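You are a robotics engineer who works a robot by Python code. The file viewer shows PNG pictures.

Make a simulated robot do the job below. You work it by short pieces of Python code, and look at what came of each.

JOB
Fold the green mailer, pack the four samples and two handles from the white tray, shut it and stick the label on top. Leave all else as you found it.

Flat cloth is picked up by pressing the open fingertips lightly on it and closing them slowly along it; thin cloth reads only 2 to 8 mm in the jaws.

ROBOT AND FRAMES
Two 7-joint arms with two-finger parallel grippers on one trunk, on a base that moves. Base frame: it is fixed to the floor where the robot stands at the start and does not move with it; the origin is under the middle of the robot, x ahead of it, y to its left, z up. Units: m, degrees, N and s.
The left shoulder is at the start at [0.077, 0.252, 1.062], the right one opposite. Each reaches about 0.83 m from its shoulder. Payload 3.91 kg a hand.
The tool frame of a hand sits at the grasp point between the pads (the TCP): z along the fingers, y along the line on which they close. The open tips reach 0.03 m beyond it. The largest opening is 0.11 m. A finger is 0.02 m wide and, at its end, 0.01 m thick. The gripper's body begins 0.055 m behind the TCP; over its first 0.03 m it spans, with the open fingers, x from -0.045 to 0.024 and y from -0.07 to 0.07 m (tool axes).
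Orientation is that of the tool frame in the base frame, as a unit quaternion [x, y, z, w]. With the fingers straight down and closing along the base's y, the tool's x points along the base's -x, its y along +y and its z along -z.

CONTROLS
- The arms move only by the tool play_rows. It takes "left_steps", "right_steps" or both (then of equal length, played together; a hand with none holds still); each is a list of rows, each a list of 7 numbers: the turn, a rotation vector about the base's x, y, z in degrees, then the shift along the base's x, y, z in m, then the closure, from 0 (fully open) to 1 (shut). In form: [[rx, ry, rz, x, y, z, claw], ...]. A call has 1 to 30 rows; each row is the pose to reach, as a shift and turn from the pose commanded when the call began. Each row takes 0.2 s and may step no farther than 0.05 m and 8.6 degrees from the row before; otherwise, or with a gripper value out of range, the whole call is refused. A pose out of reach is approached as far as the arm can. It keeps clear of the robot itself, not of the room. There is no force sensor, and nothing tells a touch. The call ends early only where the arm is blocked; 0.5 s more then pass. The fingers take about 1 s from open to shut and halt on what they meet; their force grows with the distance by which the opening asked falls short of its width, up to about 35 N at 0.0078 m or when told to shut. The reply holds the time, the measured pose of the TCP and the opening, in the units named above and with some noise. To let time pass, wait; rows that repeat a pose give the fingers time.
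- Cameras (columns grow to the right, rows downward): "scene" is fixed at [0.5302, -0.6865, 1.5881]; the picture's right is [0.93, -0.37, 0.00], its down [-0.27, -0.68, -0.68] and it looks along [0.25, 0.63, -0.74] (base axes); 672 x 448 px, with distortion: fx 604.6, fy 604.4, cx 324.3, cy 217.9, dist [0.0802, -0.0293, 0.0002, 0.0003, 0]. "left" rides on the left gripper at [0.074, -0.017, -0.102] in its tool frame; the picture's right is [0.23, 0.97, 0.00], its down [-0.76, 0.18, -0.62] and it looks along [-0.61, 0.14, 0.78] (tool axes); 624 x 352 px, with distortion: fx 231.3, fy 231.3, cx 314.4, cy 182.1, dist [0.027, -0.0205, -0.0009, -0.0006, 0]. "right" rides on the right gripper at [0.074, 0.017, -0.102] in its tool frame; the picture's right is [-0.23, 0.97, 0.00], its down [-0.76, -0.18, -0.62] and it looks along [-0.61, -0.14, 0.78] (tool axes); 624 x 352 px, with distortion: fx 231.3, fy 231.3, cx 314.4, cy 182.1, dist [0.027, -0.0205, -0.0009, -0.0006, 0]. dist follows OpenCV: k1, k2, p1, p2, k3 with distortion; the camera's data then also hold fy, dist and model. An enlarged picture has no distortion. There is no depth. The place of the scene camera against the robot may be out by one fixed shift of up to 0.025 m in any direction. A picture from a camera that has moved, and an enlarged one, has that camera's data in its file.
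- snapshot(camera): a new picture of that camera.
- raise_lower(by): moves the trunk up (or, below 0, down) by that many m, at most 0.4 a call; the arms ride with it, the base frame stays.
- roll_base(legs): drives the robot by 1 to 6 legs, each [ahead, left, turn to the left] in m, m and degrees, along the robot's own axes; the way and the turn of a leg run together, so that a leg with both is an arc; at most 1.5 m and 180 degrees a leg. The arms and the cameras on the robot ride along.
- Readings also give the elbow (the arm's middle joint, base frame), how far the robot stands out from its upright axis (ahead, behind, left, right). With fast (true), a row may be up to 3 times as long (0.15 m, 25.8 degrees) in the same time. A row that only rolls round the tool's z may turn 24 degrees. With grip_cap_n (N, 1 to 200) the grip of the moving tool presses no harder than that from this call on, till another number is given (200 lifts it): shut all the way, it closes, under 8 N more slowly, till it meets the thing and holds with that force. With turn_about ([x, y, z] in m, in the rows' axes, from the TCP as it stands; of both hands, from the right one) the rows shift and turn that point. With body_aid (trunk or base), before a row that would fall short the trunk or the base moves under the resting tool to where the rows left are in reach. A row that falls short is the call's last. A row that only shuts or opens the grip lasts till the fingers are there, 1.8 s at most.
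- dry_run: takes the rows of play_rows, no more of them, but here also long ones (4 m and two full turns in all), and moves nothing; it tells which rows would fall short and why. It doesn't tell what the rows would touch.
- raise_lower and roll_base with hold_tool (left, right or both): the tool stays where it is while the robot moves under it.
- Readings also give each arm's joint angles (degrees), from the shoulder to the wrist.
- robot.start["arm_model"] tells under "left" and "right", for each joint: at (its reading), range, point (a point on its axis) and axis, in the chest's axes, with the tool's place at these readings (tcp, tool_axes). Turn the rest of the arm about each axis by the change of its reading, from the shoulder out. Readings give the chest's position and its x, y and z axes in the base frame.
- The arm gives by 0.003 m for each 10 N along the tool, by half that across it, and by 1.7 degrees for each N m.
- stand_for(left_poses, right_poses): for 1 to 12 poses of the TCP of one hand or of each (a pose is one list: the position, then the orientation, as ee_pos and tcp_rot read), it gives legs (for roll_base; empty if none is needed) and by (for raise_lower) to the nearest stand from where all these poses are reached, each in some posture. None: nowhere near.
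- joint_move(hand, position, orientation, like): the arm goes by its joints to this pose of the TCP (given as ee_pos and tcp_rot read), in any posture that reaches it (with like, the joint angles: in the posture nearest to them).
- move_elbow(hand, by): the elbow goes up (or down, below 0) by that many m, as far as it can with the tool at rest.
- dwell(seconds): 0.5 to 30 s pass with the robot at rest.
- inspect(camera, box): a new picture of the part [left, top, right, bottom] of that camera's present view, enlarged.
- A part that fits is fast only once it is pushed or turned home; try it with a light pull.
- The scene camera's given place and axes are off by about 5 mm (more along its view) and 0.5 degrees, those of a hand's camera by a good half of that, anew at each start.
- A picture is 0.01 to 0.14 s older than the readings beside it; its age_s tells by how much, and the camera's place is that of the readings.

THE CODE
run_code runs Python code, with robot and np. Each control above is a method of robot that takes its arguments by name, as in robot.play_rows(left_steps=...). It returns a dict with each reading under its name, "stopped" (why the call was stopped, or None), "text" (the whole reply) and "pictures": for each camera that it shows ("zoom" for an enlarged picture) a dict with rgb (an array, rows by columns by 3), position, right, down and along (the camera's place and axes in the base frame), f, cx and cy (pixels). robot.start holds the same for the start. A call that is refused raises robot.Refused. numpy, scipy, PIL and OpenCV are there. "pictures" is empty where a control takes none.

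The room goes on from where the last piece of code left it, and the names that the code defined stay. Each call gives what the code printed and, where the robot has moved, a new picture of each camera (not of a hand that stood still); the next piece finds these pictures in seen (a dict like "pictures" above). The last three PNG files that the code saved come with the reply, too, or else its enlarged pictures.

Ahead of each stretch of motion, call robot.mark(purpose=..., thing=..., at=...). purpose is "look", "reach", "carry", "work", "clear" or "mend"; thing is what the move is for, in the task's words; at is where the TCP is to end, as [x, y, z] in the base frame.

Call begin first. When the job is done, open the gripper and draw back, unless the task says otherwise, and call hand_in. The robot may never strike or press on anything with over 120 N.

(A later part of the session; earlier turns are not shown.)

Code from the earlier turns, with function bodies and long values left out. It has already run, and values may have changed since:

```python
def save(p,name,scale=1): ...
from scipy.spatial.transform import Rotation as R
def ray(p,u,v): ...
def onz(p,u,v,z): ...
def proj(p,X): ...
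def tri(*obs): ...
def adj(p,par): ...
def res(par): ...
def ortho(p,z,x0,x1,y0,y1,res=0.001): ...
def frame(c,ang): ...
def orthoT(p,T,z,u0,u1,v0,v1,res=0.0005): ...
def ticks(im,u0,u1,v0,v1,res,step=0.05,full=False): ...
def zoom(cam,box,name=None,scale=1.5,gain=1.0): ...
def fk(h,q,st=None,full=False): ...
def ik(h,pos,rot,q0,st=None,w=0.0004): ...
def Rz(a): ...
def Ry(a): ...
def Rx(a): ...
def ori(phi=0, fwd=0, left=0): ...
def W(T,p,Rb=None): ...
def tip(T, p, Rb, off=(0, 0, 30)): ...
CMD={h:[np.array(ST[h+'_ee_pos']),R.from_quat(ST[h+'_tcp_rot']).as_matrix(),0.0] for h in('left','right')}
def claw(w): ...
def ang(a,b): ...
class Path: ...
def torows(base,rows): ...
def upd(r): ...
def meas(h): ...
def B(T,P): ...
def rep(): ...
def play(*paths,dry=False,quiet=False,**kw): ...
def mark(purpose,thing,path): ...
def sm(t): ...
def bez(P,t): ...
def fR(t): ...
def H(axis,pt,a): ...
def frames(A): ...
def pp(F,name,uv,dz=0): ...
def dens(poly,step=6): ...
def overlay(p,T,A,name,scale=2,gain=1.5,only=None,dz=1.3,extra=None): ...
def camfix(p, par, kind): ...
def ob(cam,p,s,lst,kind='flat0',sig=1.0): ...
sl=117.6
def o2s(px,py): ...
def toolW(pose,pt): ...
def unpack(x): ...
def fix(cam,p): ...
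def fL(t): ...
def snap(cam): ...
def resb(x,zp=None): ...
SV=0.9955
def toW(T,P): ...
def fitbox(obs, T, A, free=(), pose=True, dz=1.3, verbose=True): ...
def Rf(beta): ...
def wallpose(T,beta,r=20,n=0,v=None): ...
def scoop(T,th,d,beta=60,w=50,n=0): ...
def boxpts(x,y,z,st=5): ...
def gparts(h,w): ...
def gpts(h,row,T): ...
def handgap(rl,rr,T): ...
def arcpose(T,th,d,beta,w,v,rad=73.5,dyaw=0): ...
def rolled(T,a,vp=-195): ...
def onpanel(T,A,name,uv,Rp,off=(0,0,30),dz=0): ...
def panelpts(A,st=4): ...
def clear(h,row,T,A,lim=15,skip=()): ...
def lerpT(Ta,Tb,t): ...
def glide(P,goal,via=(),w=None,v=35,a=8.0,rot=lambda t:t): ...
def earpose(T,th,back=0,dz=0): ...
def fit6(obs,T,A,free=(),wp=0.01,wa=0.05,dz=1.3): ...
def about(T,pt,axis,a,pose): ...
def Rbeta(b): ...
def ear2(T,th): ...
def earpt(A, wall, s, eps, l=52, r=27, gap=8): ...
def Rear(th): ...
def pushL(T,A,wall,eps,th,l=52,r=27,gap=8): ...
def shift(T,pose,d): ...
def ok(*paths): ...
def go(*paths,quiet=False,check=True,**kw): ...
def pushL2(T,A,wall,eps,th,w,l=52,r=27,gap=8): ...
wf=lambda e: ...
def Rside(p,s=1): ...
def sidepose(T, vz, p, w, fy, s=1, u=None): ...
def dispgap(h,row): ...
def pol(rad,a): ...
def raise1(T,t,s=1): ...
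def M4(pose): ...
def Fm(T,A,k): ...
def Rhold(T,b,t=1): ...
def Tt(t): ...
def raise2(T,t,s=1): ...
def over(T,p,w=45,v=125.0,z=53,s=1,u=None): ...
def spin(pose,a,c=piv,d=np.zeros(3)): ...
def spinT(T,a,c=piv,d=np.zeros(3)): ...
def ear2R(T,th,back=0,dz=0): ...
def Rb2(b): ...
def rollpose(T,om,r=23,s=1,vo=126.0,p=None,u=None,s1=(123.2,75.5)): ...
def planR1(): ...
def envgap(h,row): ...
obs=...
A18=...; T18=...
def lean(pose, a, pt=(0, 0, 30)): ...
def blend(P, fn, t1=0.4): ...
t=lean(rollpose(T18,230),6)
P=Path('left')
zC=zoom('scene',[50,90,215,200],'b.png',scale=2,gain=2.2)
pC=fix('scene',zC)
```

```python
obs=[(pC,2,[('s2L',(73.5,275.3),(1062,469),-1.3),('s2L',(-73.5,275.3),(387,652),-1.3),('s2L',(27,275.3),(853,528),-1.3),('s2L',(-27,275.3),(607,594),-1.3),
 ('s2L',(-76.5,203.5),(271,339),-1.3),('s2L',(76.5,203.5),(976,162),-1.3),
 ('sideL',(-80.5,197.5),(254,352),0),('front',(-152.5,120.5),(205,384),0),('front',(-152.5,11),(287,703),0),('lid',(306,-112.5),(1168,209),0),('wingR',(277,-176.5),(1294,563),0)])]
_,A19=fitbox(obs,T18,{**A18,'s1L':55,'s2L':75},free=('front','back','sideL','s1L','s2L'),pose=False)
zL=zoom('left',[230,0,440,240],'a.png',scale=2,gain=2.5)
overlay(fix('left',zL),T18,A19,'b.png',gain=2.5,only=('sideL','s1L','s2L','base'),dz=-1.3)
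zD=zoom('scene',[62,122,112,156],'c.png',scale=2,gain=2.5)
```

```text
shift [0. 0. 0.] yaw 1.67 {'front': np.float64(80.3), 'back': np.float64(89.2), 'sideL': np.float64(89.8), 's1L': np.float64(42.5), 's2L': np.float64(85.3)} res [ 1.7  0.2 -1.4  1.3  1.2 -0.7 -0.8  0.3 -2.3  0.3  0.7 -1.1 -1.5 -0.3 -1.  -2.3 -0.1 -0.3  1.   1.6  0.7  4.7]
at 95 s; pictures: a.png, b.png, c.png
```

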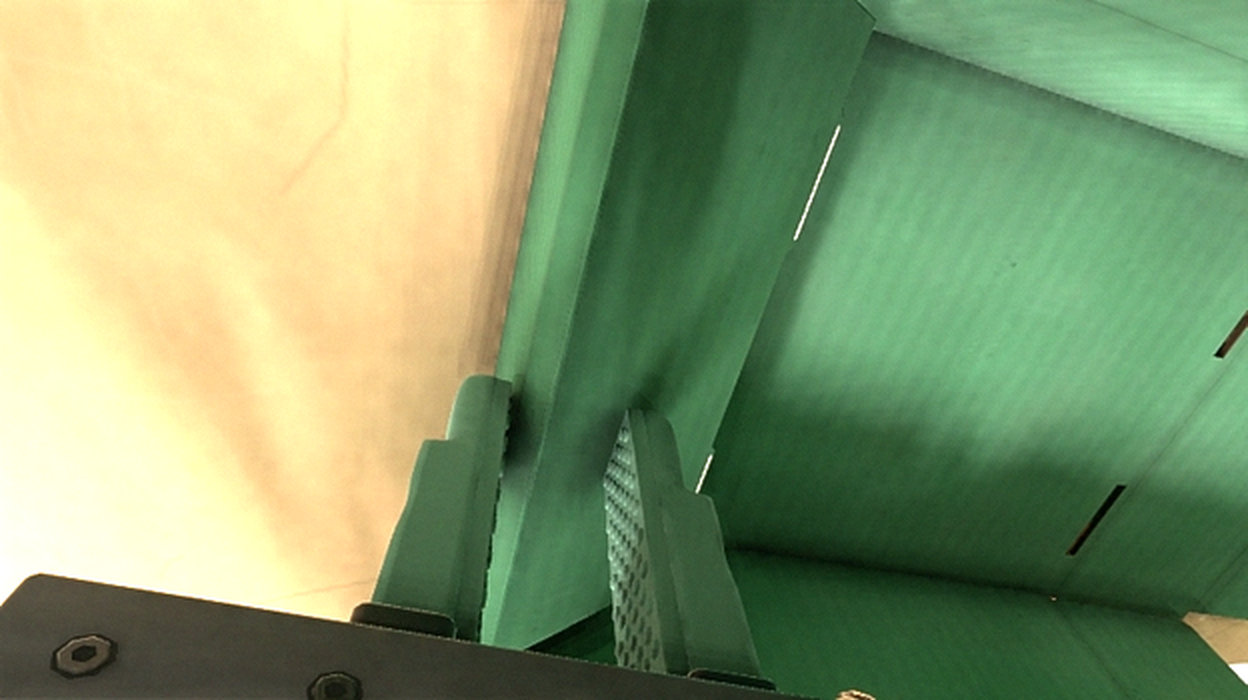

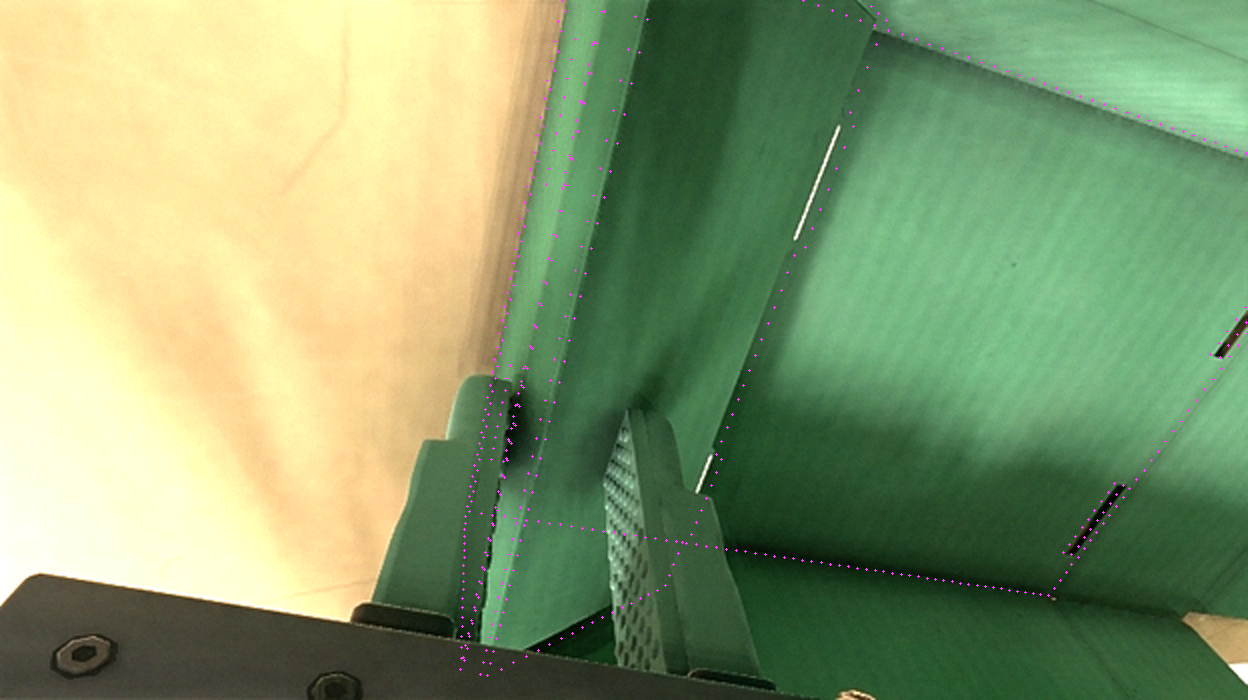

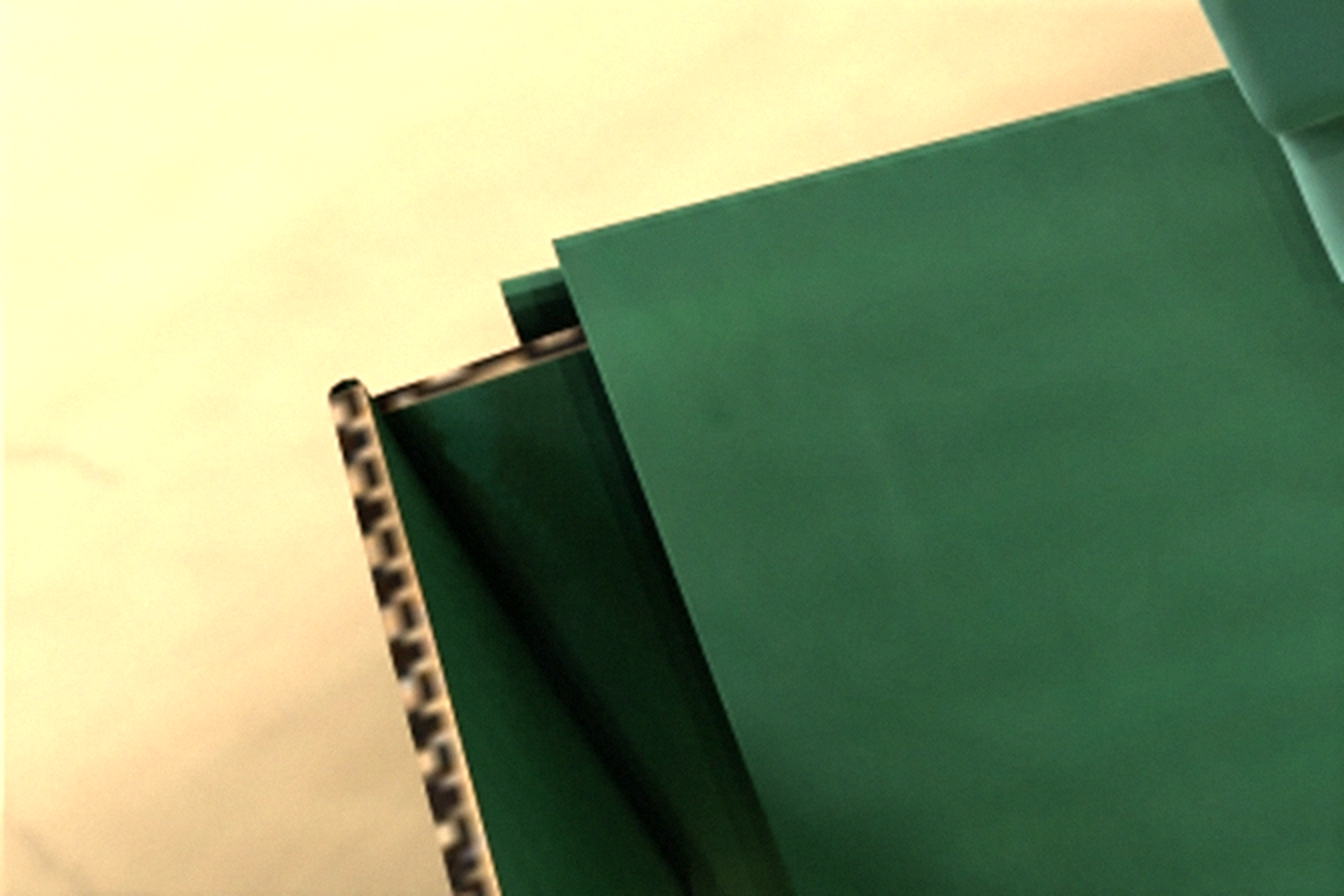

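```python
A19.update(ebR=0,efR=0,lid=0.5,wingR=0.5,efL=92)
def Rr(p): return ori(90,0,90-p)      # right hand: closing along u, pointing left, pitch p below level
print(np.round(Rr(33),3), np.round(T18[:3,:3].T@CMD['right'][1],3))
def earplane(A,wall,s,eps,l,r):
    P0=earpt(A,wall,s,eps,l,r,0); n=earpt(A,wall,s,eps,l,r,1)-P0; return P0+1.35*n/np.linalg.norm(n),n/np.linalg.norm(n)
def pushR(T,th,wall,eps,p,w,l=50,r=44,gap=0,rad=2.5):
    P0,n=earplane({wall:th},wall,-1,eps,l,r); Rb=Rr(p); nt=Rb.T@n
    sy=np.sign((Rb.T@np.array([1.,0,0]))[1])*(1 if wall=='back' else -1)
    if w<1: c=np.array([0,0,25.]); hs=np.array([10,10,5.])
    else: c=np.array([0,sy*(w/2+5),25.]); hs=np.array([10,5,5.])
    h=np.abs(nt)@(hs-rad)+rad
    return (*tip(T,P0+n*(h+gap),Rb,c),w)
def planEarB():
    P=Path('right'); p0,r0,c0=P.cur; st=[]
    P.add(*shift(T18,(p0,r0),[2,-1,0]),claw(22)); st.append((84,0))
    q=pushR(T18,82,'back',0,33,44,gap=2); P.to(q[:2],w=44,n=2); st+=[(82,0)]*2
    n=8
    for i in range(1,n+1):
        t=i/n; e=167*t; th=np.interp(e,[0,60,120],[83,82,80]); q=pushR(T18,th,'back',e,33+10*t,44+34*min(1,t*1.0)); P.add(q[0],q[1],claw(q[2])); st.append((th,e))
    return P,st
P,st=planEarB()
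for r,(th,e) in zip(P.rows,st): print(th,round(e),B(T18,r[0]).round(0),round(110*(1-r[2])),clear('right',r,T18,{**A19,'back':th,'ebR':e},12),envgap('right',r),round(handgap(CMD['left'],r,T18)))
print(ok(P))
```

```text
[[ 0.     1.     0.   ]
 [ 0.545 -0.     0.839]
 [ 0.839 -0.    -0.545]] [[-0.008  1.     0.001]
 [ 0.547  0.004  0.837]
 [ 0.837  0.007 -0.547]]
84 0 [  82. -165.   57.] 22 {'fing/ebR': 6.5} {'tray': 56, 'card': 136, 'table': np.float64(32.0)} 232
82 0 [  75. -178.   57.] 33 {'fing/ebR': 3.1} {'tray': 51, 'card': 144, 'table': np.float64(32.3)} 240
82 0 [  67. -191.   57.] 44 {'fing/ebR': 2.4} {'tray': 46, 'card': 152, 'table': np.float64(32.7)} 249
82.65208333333334 21 [  46. -190.   60.] 48 {'fing/ebR': 1.8} {'tray': 56, 'card': 174, 'table': np.float64(35.3)} 246
82.30416666666666 42 [  28. -184.   63.] 52 {'fing/ebR': 1.7} {'tray': 68, 'card': 191, 'table': np.float64(37.5)} 239
81.9125 63 [  13. -173.   66.] 57 {'fing/ebR': 1.5} {'tray': 83, 'card': 206, 'table': np.float64(39.6)} 226
81.21666666666667 84 [   2. -156.   68.] 61 {'fing/ebR': 1.1} {'tray': 98, 'card': 217, 'table': np.float64(41.4)} 210
80.52083333333333 104 [  -2. -137.   69.] 65 {'fing/ebR': 1.9} {'tray': 112, 'card': 223, 'table': np.float64(42.4)} 193
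80.0 125 [   1. -119.   69.] 70 {'fing/ebR': 1.1} {'tray': 124, 'card': 224, 'table': np.float64(42.1)} 177
80.0 146 [  10. -102.   68.] 74 {'fing/ebR': 1.2} {'tray': 132, 'card': 218, 'table': np.float64(40.2)} 164
80.0 167 [ 25. -91.  65.] 78 {'fing/back': 9.3, 'fing/ebR': 1.3} {'tray': 136, 'card': 205, 'table': np.float64(37.3)} 154
True
at 95 s; pictures: scene
```

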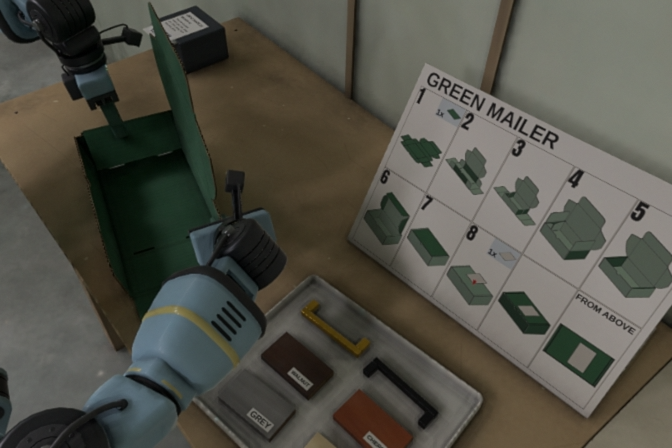

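```python
mark('work','back right ear of the green mailer',P); go(P)
zB=zoom('scene',[70,120,310,280],'a.png',scale=2,gain=1.8); pB=fix('scene',zB)
hR=snap('right'); overlay(fix('right',hR),T18,{**A19,'back':80,'ebR':167},'c.png',gain=2)
```

```text
left tcp(box) [-20.1 114.7  92.1] dev mm [-0.4 -1.5  3.9] deg [-0.25  0.09  0.45] w 24.1 q [127.  53. -86. 112. -88.  88.  62.]
right tcp(box) [ 22.6 -90.2  65.6] dev mm [-2.1  1.2  0.6] deg [ 0.   -0.08  0.15] w 77.6 q [121.  25. -94.  87. -61.  47. -42.]
at 97 s; pictures: scene, right, left, a.png, c.png
```

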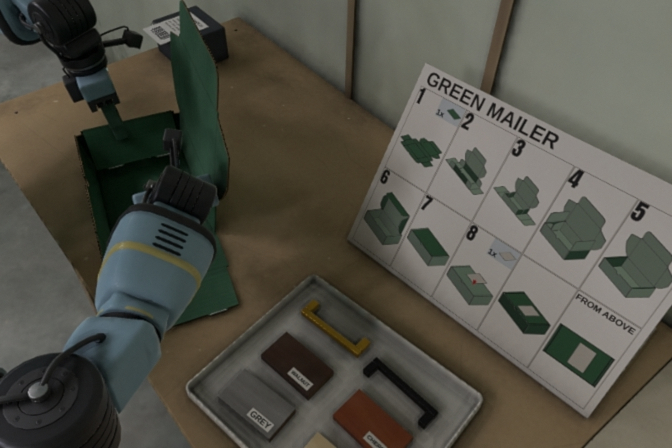

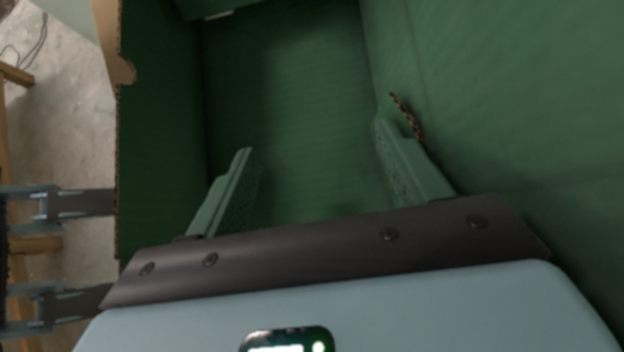

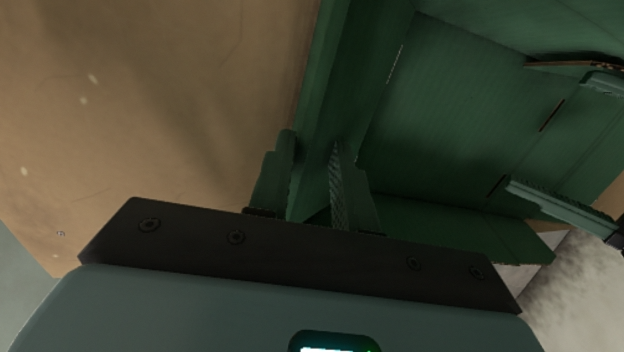

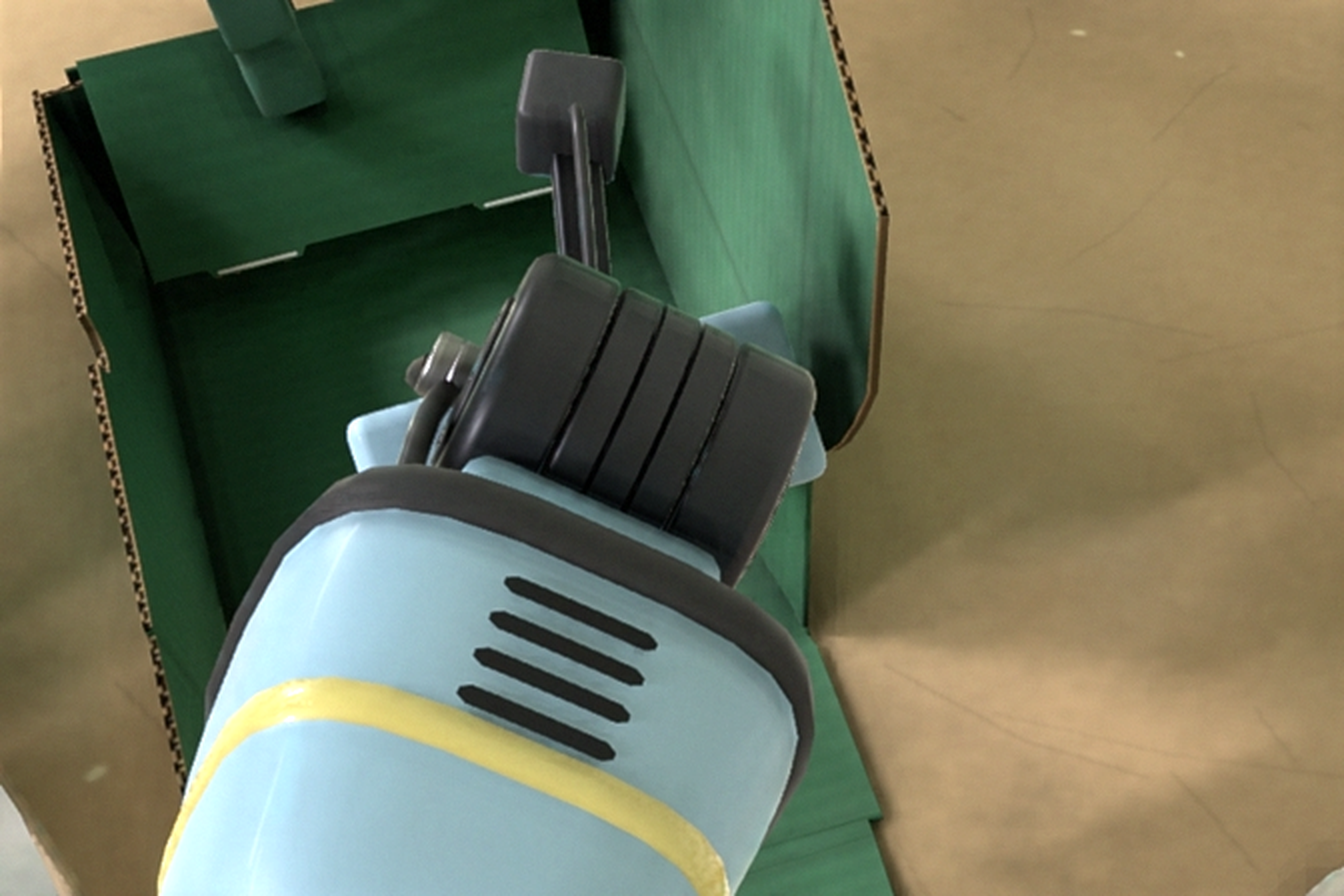

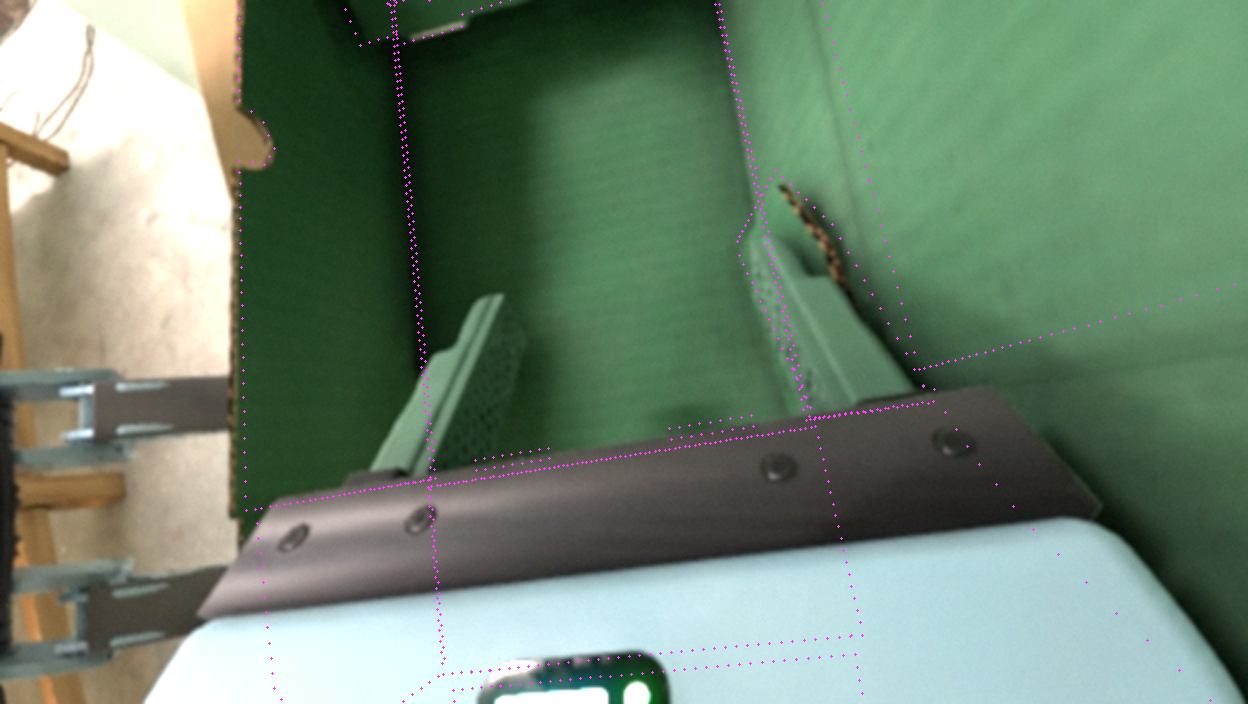

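```python
pR=fix('right',hR); hL=snap('left'); pL=fix('left',hL)
obs=[(pB,2,[('s2L',(-73.5,275.3),(157,282),-1.3),('s2L',(27,275.3),(471,204),-1.3),('s2L',(-27,275.3),(304,245),-1.3),('s2L',(-76.5,203.5),(77,62),-1.3),
 ('sideL',(-80.5,197.5),(66,70),0),('front',(-152.5,120.5),(37,92),0),('front',(-152.5,11),(83,316),0),('front',(-152.5,-11),(92,367),0),('wingR',(277,-176.5),(883,213),0),('wingR',(220,-176.5),(874,393),0),('sideR',(80.5,-197.5),(881,816))]),
 (pL,1,[('base',(58,-sl),(565,99)),('base',(25.5,-sl),(540,131)),('base',(-58,-sl),(490,195)),('efR',(-133.5,-195.5),(557,258))]),
 (pR,2,[('front',(-152.5,-11),(234,170),0),('front',(-152.5,11),(238,108),0),('ebR',(133.5,-195.5),(781,185),0),('front',(-152.5,-120.5),(234,518),0)])]
T20,A20=fitbox(obs,T18,{**A19,'back':83,'ebR':168},free=('front','back','sideL','s1L','s2L','ebR','efR')); TB=T20; rep()
zC=zoom('scene',[50,90,215,200],'b.png',scale=2,gain=2.2); pC=fix('scene',zC)
```

```text
shift [-3.1 -2.6  0. ] yaw 0.3 {'front': np.float64(81.7), 'back': np.float64(80.9), 'sideL': np.float64(86.7), 's1L': np.float64(45.9), 's2L': np.float64(106.1), 'ebR': np.float64(172.7), 'efR': np.float64(-4.2)} res [-0.6  0.5  0.8 -1.1  0.2 -0.  -1.6  1.  -1.5  0.1 -0.1  1.1  1.3  0.9  2.1 -0.2 -0.   3.8  1.   1.1  2.9 -0.4  2.3 -0.3  2.5  0.1 -0.5  2.6 -0.1 -0.2 -1.3
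 -3.2 -2.8 -2.3 -0.4 -1.6 -2.6 -1.9]
left tcp(box) [-19.8 116.8  92.1] dev mm [-0.4 -1.5  3.9] deg [-0.25  0.08  0.45] w 24.1 q [127.  53. -86. 112. -88.  88.  62.]
right tcp(box) [ 27.7 -87.   65.6] dev mm [-2.2  1.1  0.6] deg [ 0.   -0.08  0.15] w 77.6 q [121.  25. -94.  87. -61.  47. -42.]
at 97 s; pictures: b.png
```

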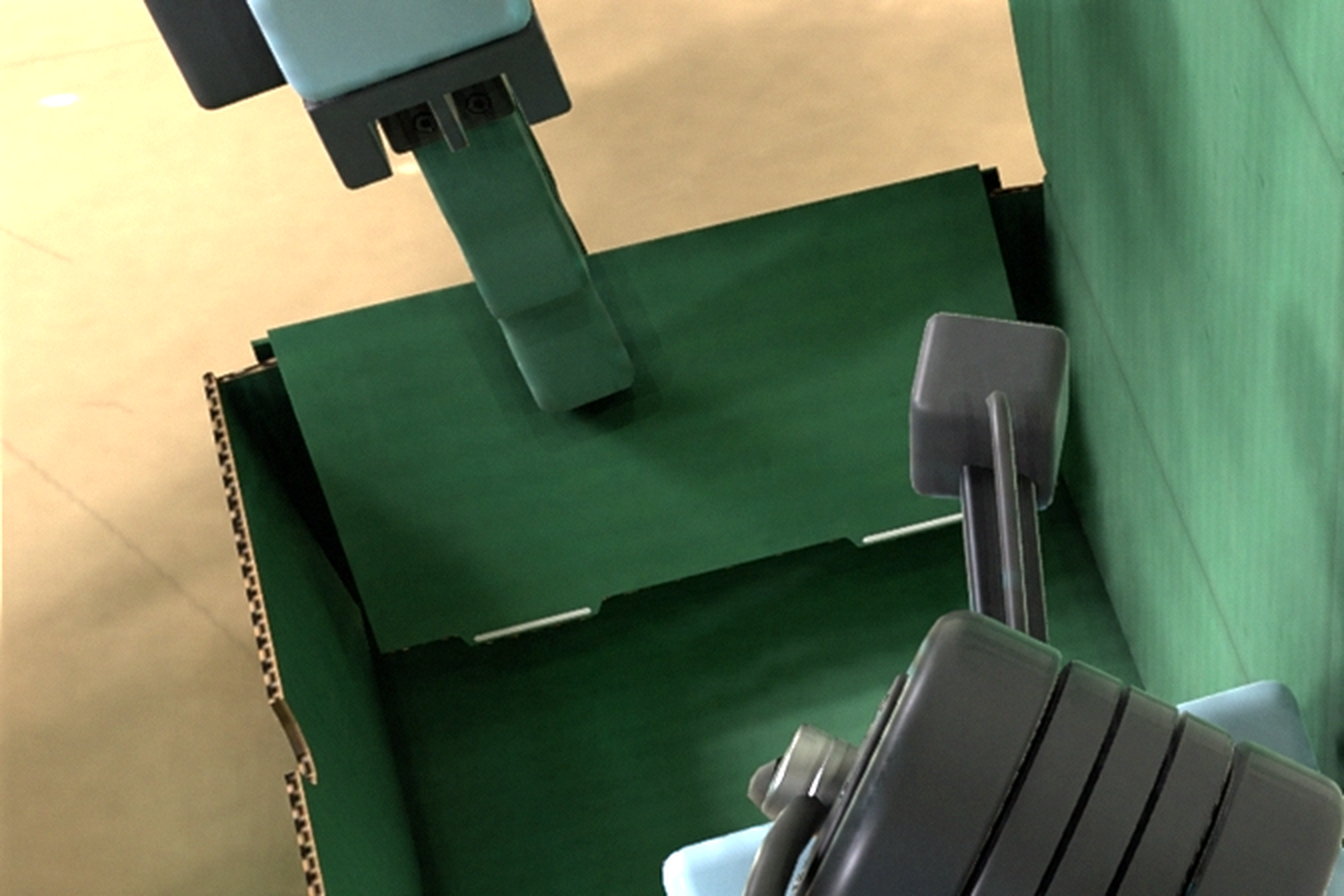

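```python
def planEarF():
    P=Path('right'); st=[]
    q1=pushR(T20,81,'back',125,43,66,gap=2); P.add(q1[0],q1[1],claw(66)); st.append((125,0))
    q0=pushR(T20,82,'front',0,45,0,gap=6)
    n0=len(P.rows)
    glide(P,q0[:2],via=[W(T20,[-10,-175,85]),W(T20,[-95,-215,135]),W(T20,[-125,-200,110])],w=0,v=38)
    st+=[(88,0)]*(len(P.rows)-n0)
    n=8
    for i in range(1,n+1):
        t=i/n; e=166*t; q=pushR(T20,82,'front',e,45+32*t,0,r=42); P.add(q[0],q[1],1.0); st.append((88,e))
    return P,st
P,st=planEarF()
for r,(eb,e) in zip(P.rows,st): print(eb,round(e),B(T20,r[0]).round(0),round(110*(1-r[2])),clear('right',r,T20,{**A20,'ebR':eb,'efR':e},14),envgap('right',r),round(handgap(CMD['left'],r,T20)))
print(ok(P))
```

```text
125 0 [   0. -120.   70.] 66 {'fing/ebR': 2.7} {'tray': 133, 'card': 231, 'table': np.float64(41.8)} 180
88 0 [ -12. -147.   80.] 57 {'fing/ebR': 1.1} {'tray': 131, 'card': 243, 'table': np.float64(52.5)} 200
88 0 [ -32. -169.   93.] 49 {} {'tray': 132, 'card': 265, 'table': np.float64(64.7)} 216
88 0 [ -57. -185.  103.] 40 {'fing/efR': 7.2} {'tray': 137, 'card': 293, 'table': np.float64(75.2)} 230
88 0 [ -86. -197.  108.] 29 {} {'tray': 143, 'card': 323, 'table': np.float64(79.8)} 240
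88 0 [-109. -196.   90.] 12 {'fing/efR': 5.0} {'tray': 140, 'card': 342, 'table': np.float64(61.9)} 247
88 0 [-103. -187.   60.] 0 {'fing/efR': 0.5} {'tray': 124, 'card': 330, 'table': np.float64(31.9)} 250
88 21 [ -80. -188.   63.] 0 {'fing/efR': 0.6} {'tray': 125, 'card': 308, 'table': np.float64(33.4)} 243
88 42 [ -63. -182.   66.] 0 {'fing/efR': 1.8} {'tray': 132, 'card': 292, 'table': np.float64(36.2)} 229
88 62 [ -48. -169.   69.] 0 {'fing/efR': 1.5} {'tray': 143, 'card': 278, 'table': np.float64(38.7)} 207
88 83 [ -37. -151.   72.] 0 {'fing/efR': 1.7} {'tray': 159, 'card': 269, 'table': np.float64(40.6)} 179
88 104 [ -34. -132.   73.] 0 {'fing/efR': 0.3} {'tray': 178, 'card': 269, 'table': np.float64(41.5)} 152
88 124 [ -36. -113.   73.] 0 {'fing/efR': 1.6} {'tray': 198, 'card': 275, 'table': np.float64(41.7)} 124
88 145 [-45. -95.  73.] 0 {'fing/efR': 2.2} {'tray': 221, 'card': 289, 'table': np.float64(41.0)} 97
88 166 [-60. -80.  71.] 0 {'fing/front': 12.3, 'fing/efR': 1.0} {'tray': 243, 'card': 309, 'table': np.float64(39.4)} 74
True
at 97 s; pictures: scene
```

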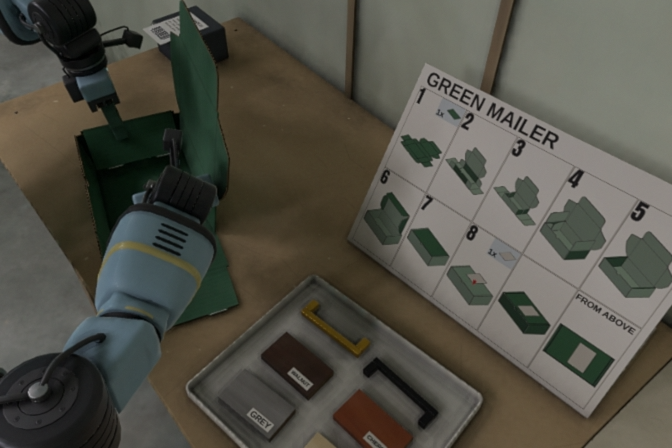

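```python
def planEarF():
    P=Path('right'); st=[]
    q1=pushR(T20,81,'back',125,43,62,gap=2); P.add(q1[0],q1[1],claw(62)); st.append((125,0))
    q0=pushR(T20,82,'front',0,45,0,gap=15)
    n0=len(P.rows)
    glide(P,q0[:2],via=[W(T20,[-10,-175,85]),W(T20,[-95,-215,140]),W(T20,[-135,-200,120])],w=0,v=38)
    for i in range(n0,len(P.rows)): P.rows[i]=(P.rows[i][0],P.rows[i][1],claw(max(0,62-18*(i-n0+1))))
    st+=[(88,0)]*(len(P.rows)-n0)
    n=8
    for i in range(1,n+1):
        t=i/n; e=166*t; q=pushR(T20,82,'front',e,45+32*t,0,r=42); P.add(q[0],q[1],1.0); st.append((88,e))
    return P,st
P,st=planEarF()
for r,(eb,e) in list(zip(P.rows,st))[:9]: print(eb,round(e),B(T20,r[0]).round(0),round(110*(1-r[2])),clear('right',r,T20,{**A20,'ebR':eb,'efR':e if e else -4},14))
mark('work','front right ear of the green mailer',P); go(P)
hR=snap('right'); hL=snap('left'); pL=fix('left',hL); overlay(pL,T20,{**A20,'ebR':88,'efR':166},'c.png',gain=2.5)
zB=zoom('scene',[70,120,310,280],'a.png',scale=2,gain=1.8); pB=fix('scene',zB)
```

```text
125 0 [   2. -120.   70.] 62 {'fing/ebR': 2.7}
88 0 [ -12. -149.   82.] 44 {'fing/ebR': 1.4}
88 0 [ -34. -170.   96.] 26 {}
88 0 [ -62. -187.  108.] 8 {}
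88 0 [ -94. -197.  112.] 0 {}
88 0 [-117. -195.   92.] 0 {}
88 0 [-112. -187.   59.] 0 {'fing/efR': 5.0}
88 21 [ -80. -188.   63.] 0 {'fing/efR': 0.6}
88 42 [ -63. -182.   66.] 0 {'fing/efR': 1.8}
left tcp(box) [-20.5 118.6  91. ] dev mm [-1.1  0.3  2.8] deg [-0.14 -0.03  0.57] w 24.0 q [128.  53. -88. 112. -88.  87.  62.]
right tcp(box) [-58.1 -81.2  71.3] dev mm [ 2.2 -0.8  0.4] deg [-0.25 -0.13  0.09] w 0.2 q [ 140.   13. -105.   98.  -72.   65.  -10.]
at 101 s; pictures: scene, right, c.png, a.png
```

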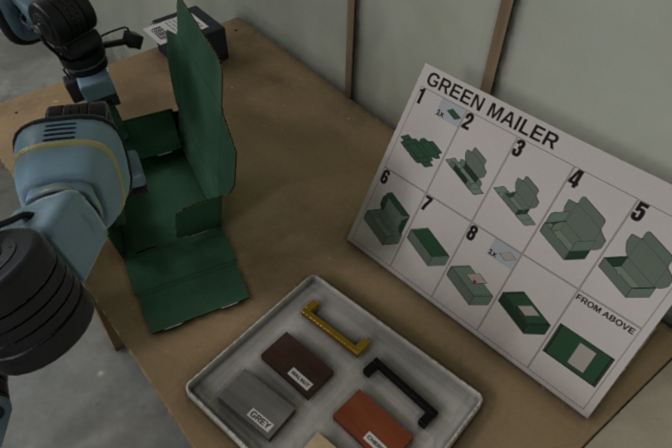

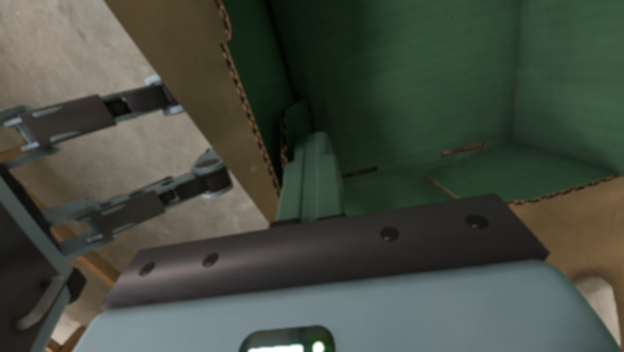

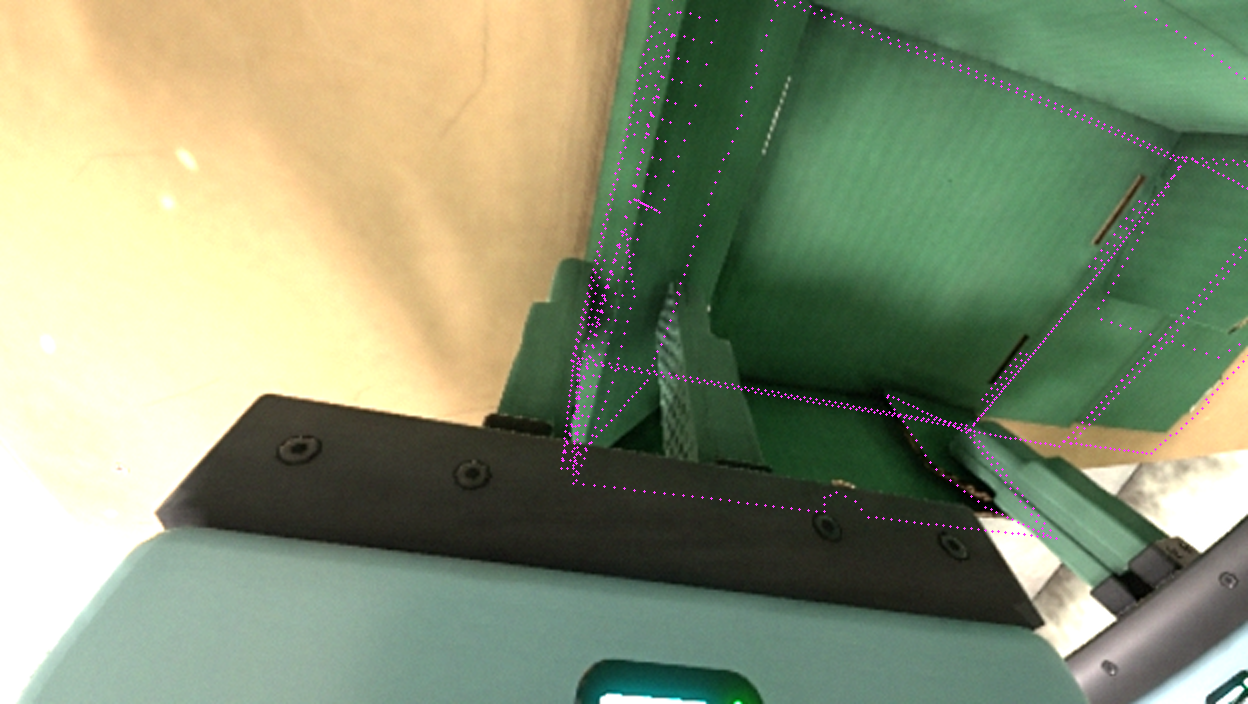

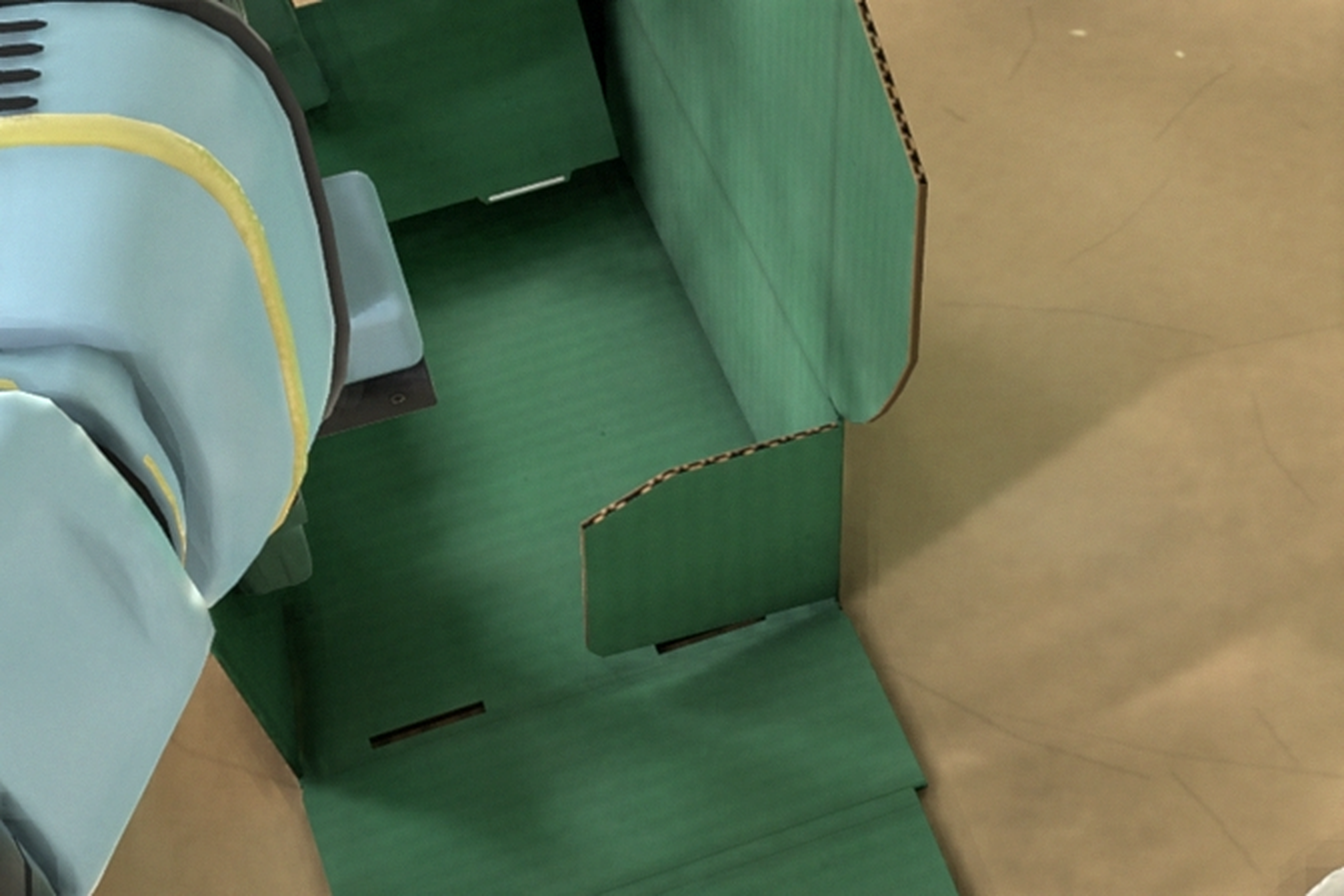

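```python
pR=fix('right',hR)
obs=[(pB,2,[('base',(-58,-sl),(370,743)),('base',(-25.5,-sl),(485,707)),('base',(25.5,-sl),(657,650)),('sideR',(80.5,-197.5),(927,783)),
 ('ebR',(133.5,-195.5),(583,526),0),('ebR',(86,-195.5),(588,649),0),('ebR',(150,-120.5),(838,423),0),('wingR',(277,-176.5),(922,181),0),('wingR',(220,-176.5),(913,361),0),
 ('s2L',(73.5,275.3),(619,157),-1.3),('s2L',(27,275.3),(477,198),-1.3)]),
 (pL,2,[('base',(58,-sl),(1143,176)),('base',(25.5,-sl),(1097,243)),('base',(-25.5,-sl),(1027,337)),('base',(-58,-sl),(991,381)),('s2L',(55,277.5),(790,77),-1.3),('s2L',(29,277.5),(764,154),-1.3),('efR',(-86,-195.5),(887,394),0),('efR',(-133.5,-195.5),(905,425),0)]),
 (pR,1,[('base',(25.5,-sl),(441,154)),('base',(58,-sl),(486,145)),('base',(-25.5,-sl),(377,169)),('front',(-152.5,-11),(223,45),0),('efR',(-86,-195.5),(302,100),0),('efR',(-133.5,-195.5),(284,113),0)])]
T21,A21=fitbox(obs,T20,{**A20,'ebR':85,'efR':168,'sideL':90,'s1L':45,'s2L':90},free=('front','back','s2L','ebR','efR')); TB=T21; rep()
overlay(pL,T21,A21,'a.png',gain=2.5); overlay(pR,T21,A21,'b.png',gain=2.5)
```

```text
shift [4.9 3.6 0. ] yaw 3.07 {'front': np.float64(82.2), 'back': np.float64(81.1), 's2L': np.float64(95.0), 'ebR': np.float64(87.3), 'efR': np.float64(172.2)} res [ 1.   1.3 -0.3  0.5 -0.2  0.4  0.3 -1.5 -0.2  0.7 -0.5 -0.4  1.6  0.  -0.4  1.8  0.5 -0.5  0.1  1.8  0.6  1.7  3.2 -0.2  1.8  0.7  2.7 -0.5  2.1  2.1  0.2
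 -0.1 -1.1  3.3 -1.7  0.3 14.2 20.4 -0.5 -1.2 -2.3 -2.2  0.4 -1.7  0.5 -4.7  1.1 -2.9  0.2 -4.1]
left tcp(box) [-19.8 116.1  91. ] dev mm [-1.1  0.3  2.8] deg [-0.15 -0.02  0.57] w 24.0 q [128.  53. -88. 112. -88.  87.  62.]
right tcp(box) [-67.  -81.7  71.3] dev mm [ 2.1 -0.9  0.4] deg [-0.25 -0.11  0.09] w 0.2 q [ 140.   13. -105.   98.  -72.   65.  -10.]
at 101 s; pictures: a.png, b.png
```

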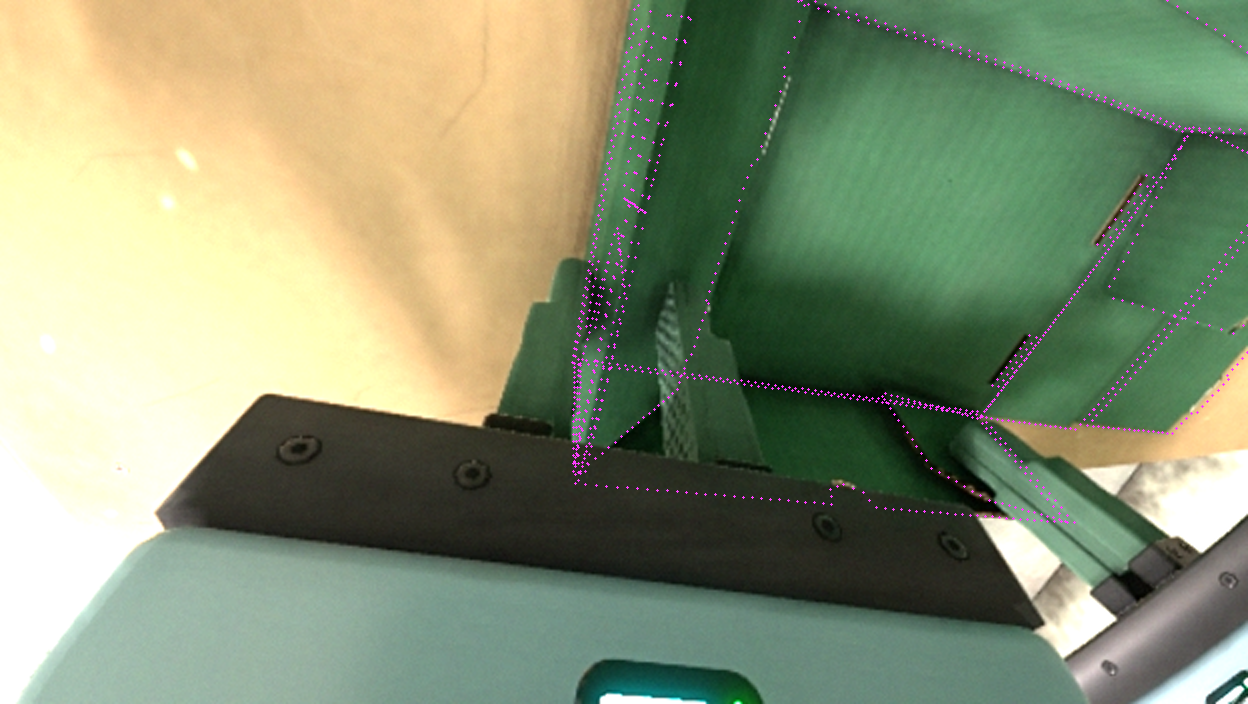

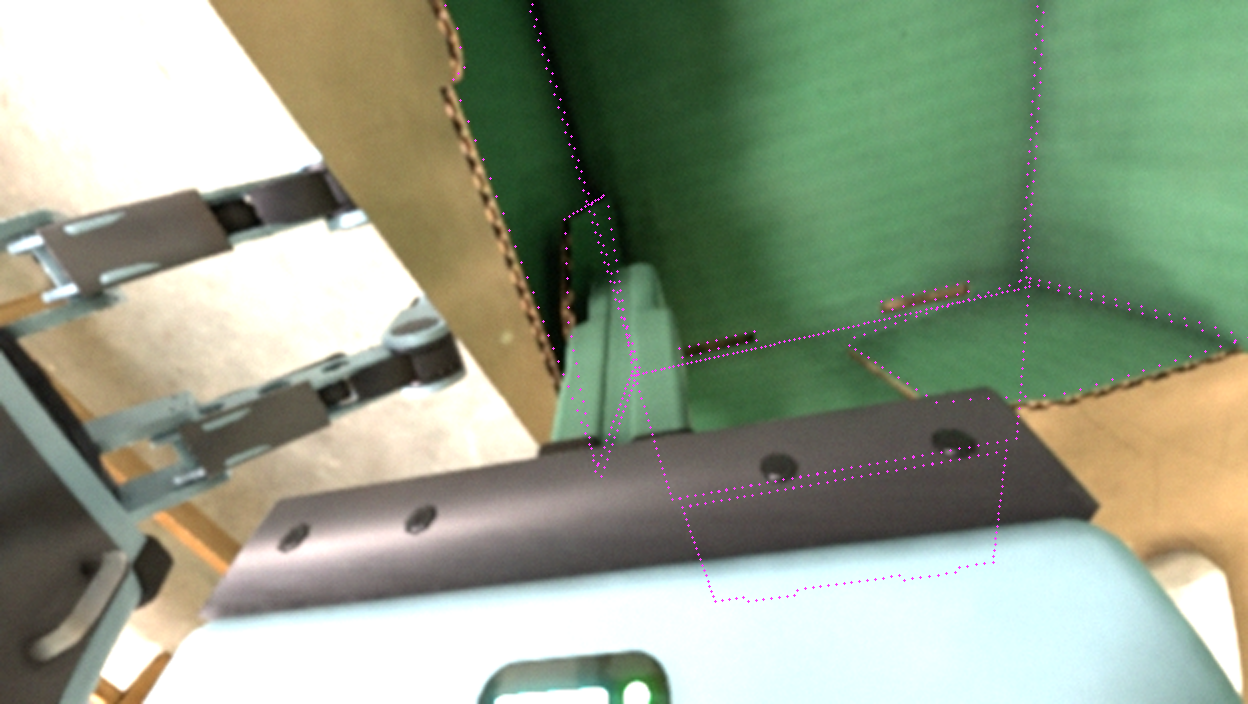

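```python
obs[1]=(pL,2,obs[1][2][:-1])
T21,A21=fitbox(obs,T21,A21,free=('front','back','s2L','ebR','efR')); TB=T21
A21r={**A21,'efR':87}
def apex(A):
    F=frames(A); return pp(F,'efR',(-146.5,-170))[0]*[1,SV,1],pp(F,'ebR',(146.5,-170))[0]*[1,SV,1]
print(apex(A21r),apex({**A21r,'front':90,'back':90}))
P=Path('right')
q=pushR(T21,82,'front',140,80,0,r=54); P.add(q[0],q[1],1.0)
q=pushR(T21,82,'front',112,83,0,r=70); P.add(q[0],q[1],1.0)
P.add(*tip(T21,[-25,-122,92],Rr(87)),claw(22))
P.add(*tip(T21,[-8,-122.5,94],Rr(90)),claw(48))
P.add(*tip(T21,[0,-122.5,88],Rr(90)),claw(72))
P.add(*tip(T21,[0,-122.5,81],Rr(90)),claw(72))
for r in P.rows: print(B(T21,r[0]).round(0),round(110*(1-r[2])),clear('right',r,T21,A21r,20),round(handgap(CMD['left'],r,T21)))
mark('reach','right ears of the green mailer',P); go(P)
hR=snap('right'); pR=fix('right',hR); overlay(pR,T21,A21r,'c.png',gain=2)
zB=zoom('scene',[105,175,255,275],'a.png',scale=2,gain=1.8); pB=fix('scene',zB)
zL=zoom('left',[420,50,624,260],'b.png',scale=2,gain=2.5); pL=fix('left',zL)
```

```text
shift [-0.1 -0.4  0. ] yaw 3.15 {'front': np.float64(81.4), 'back': np.float64(81.2), 's2L': np.float64(95.2), 'ebR': np.float64(87.7), 'efR': np.float64(172.2)} res [ 1.3  1.9  0.   1.   0.1  0.7  0.8 -1.2 -0.3  0.8 -0.4 -0.4  1.8  0.3 -0.4  2.1  0.6 -0.2 -0.2  2.2  0.4  2.2  3.5 -0.2  2.1  0.7  3.1 -0.5  2.5  2.1  0.2
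  0.3 -1.1  3.7 -1.2  0.5 -0.4 -0.8 -2.2 -1.8  0.5 -1.2 -1.1 -2.4  1.2 -2.1 -0.8 -2.8]
(array([ -40.1811, -122.5367,   75.614 ]), array([  40.5091, -121.9399,   75.8033])) (array([ -29.5678, -122.5367,   69.    ]), array([  29.5401, -121.9399,   69.    ]))
[-44. -96.  86.] 0 {'fing/efR': 17.6} 83
[ -38. -117.  103.] 0 {'fing/efR': 0.7} 100
[ -25. -124.  122.] 22 {'fing/efR': 16.4} 101
[  -8. -122.  124.] 48 {'fing/efR': 18.4} 94
[  -0. -122.  118.] 72 {'fing/efR': 12.4, 'fing/ebR': 12.3} 94
[  -0. -122.  111.] 72 {'fing/efR': 5.5, 'fing/ebR': 5.4} 93
left tcp(box) [-19.6 116.3  90.9] dev mm [-1.2  0.1  2.7] deg [-0.15 -0.02  0.57] w 23.9 q [128.  53. -88. 112. -88.  87.  62.]
right tcp(box) [   0.6 -121.4  110.1] dev mm [ 0.6  1.1 -0.9] deg [-0.08 -0.08  0.09] w 72.0 q [ 142.    8. -105.   80.  -68.   82.  -26.]
at 102 s; pictures: scene, right, c.png, a.png, b.png
```

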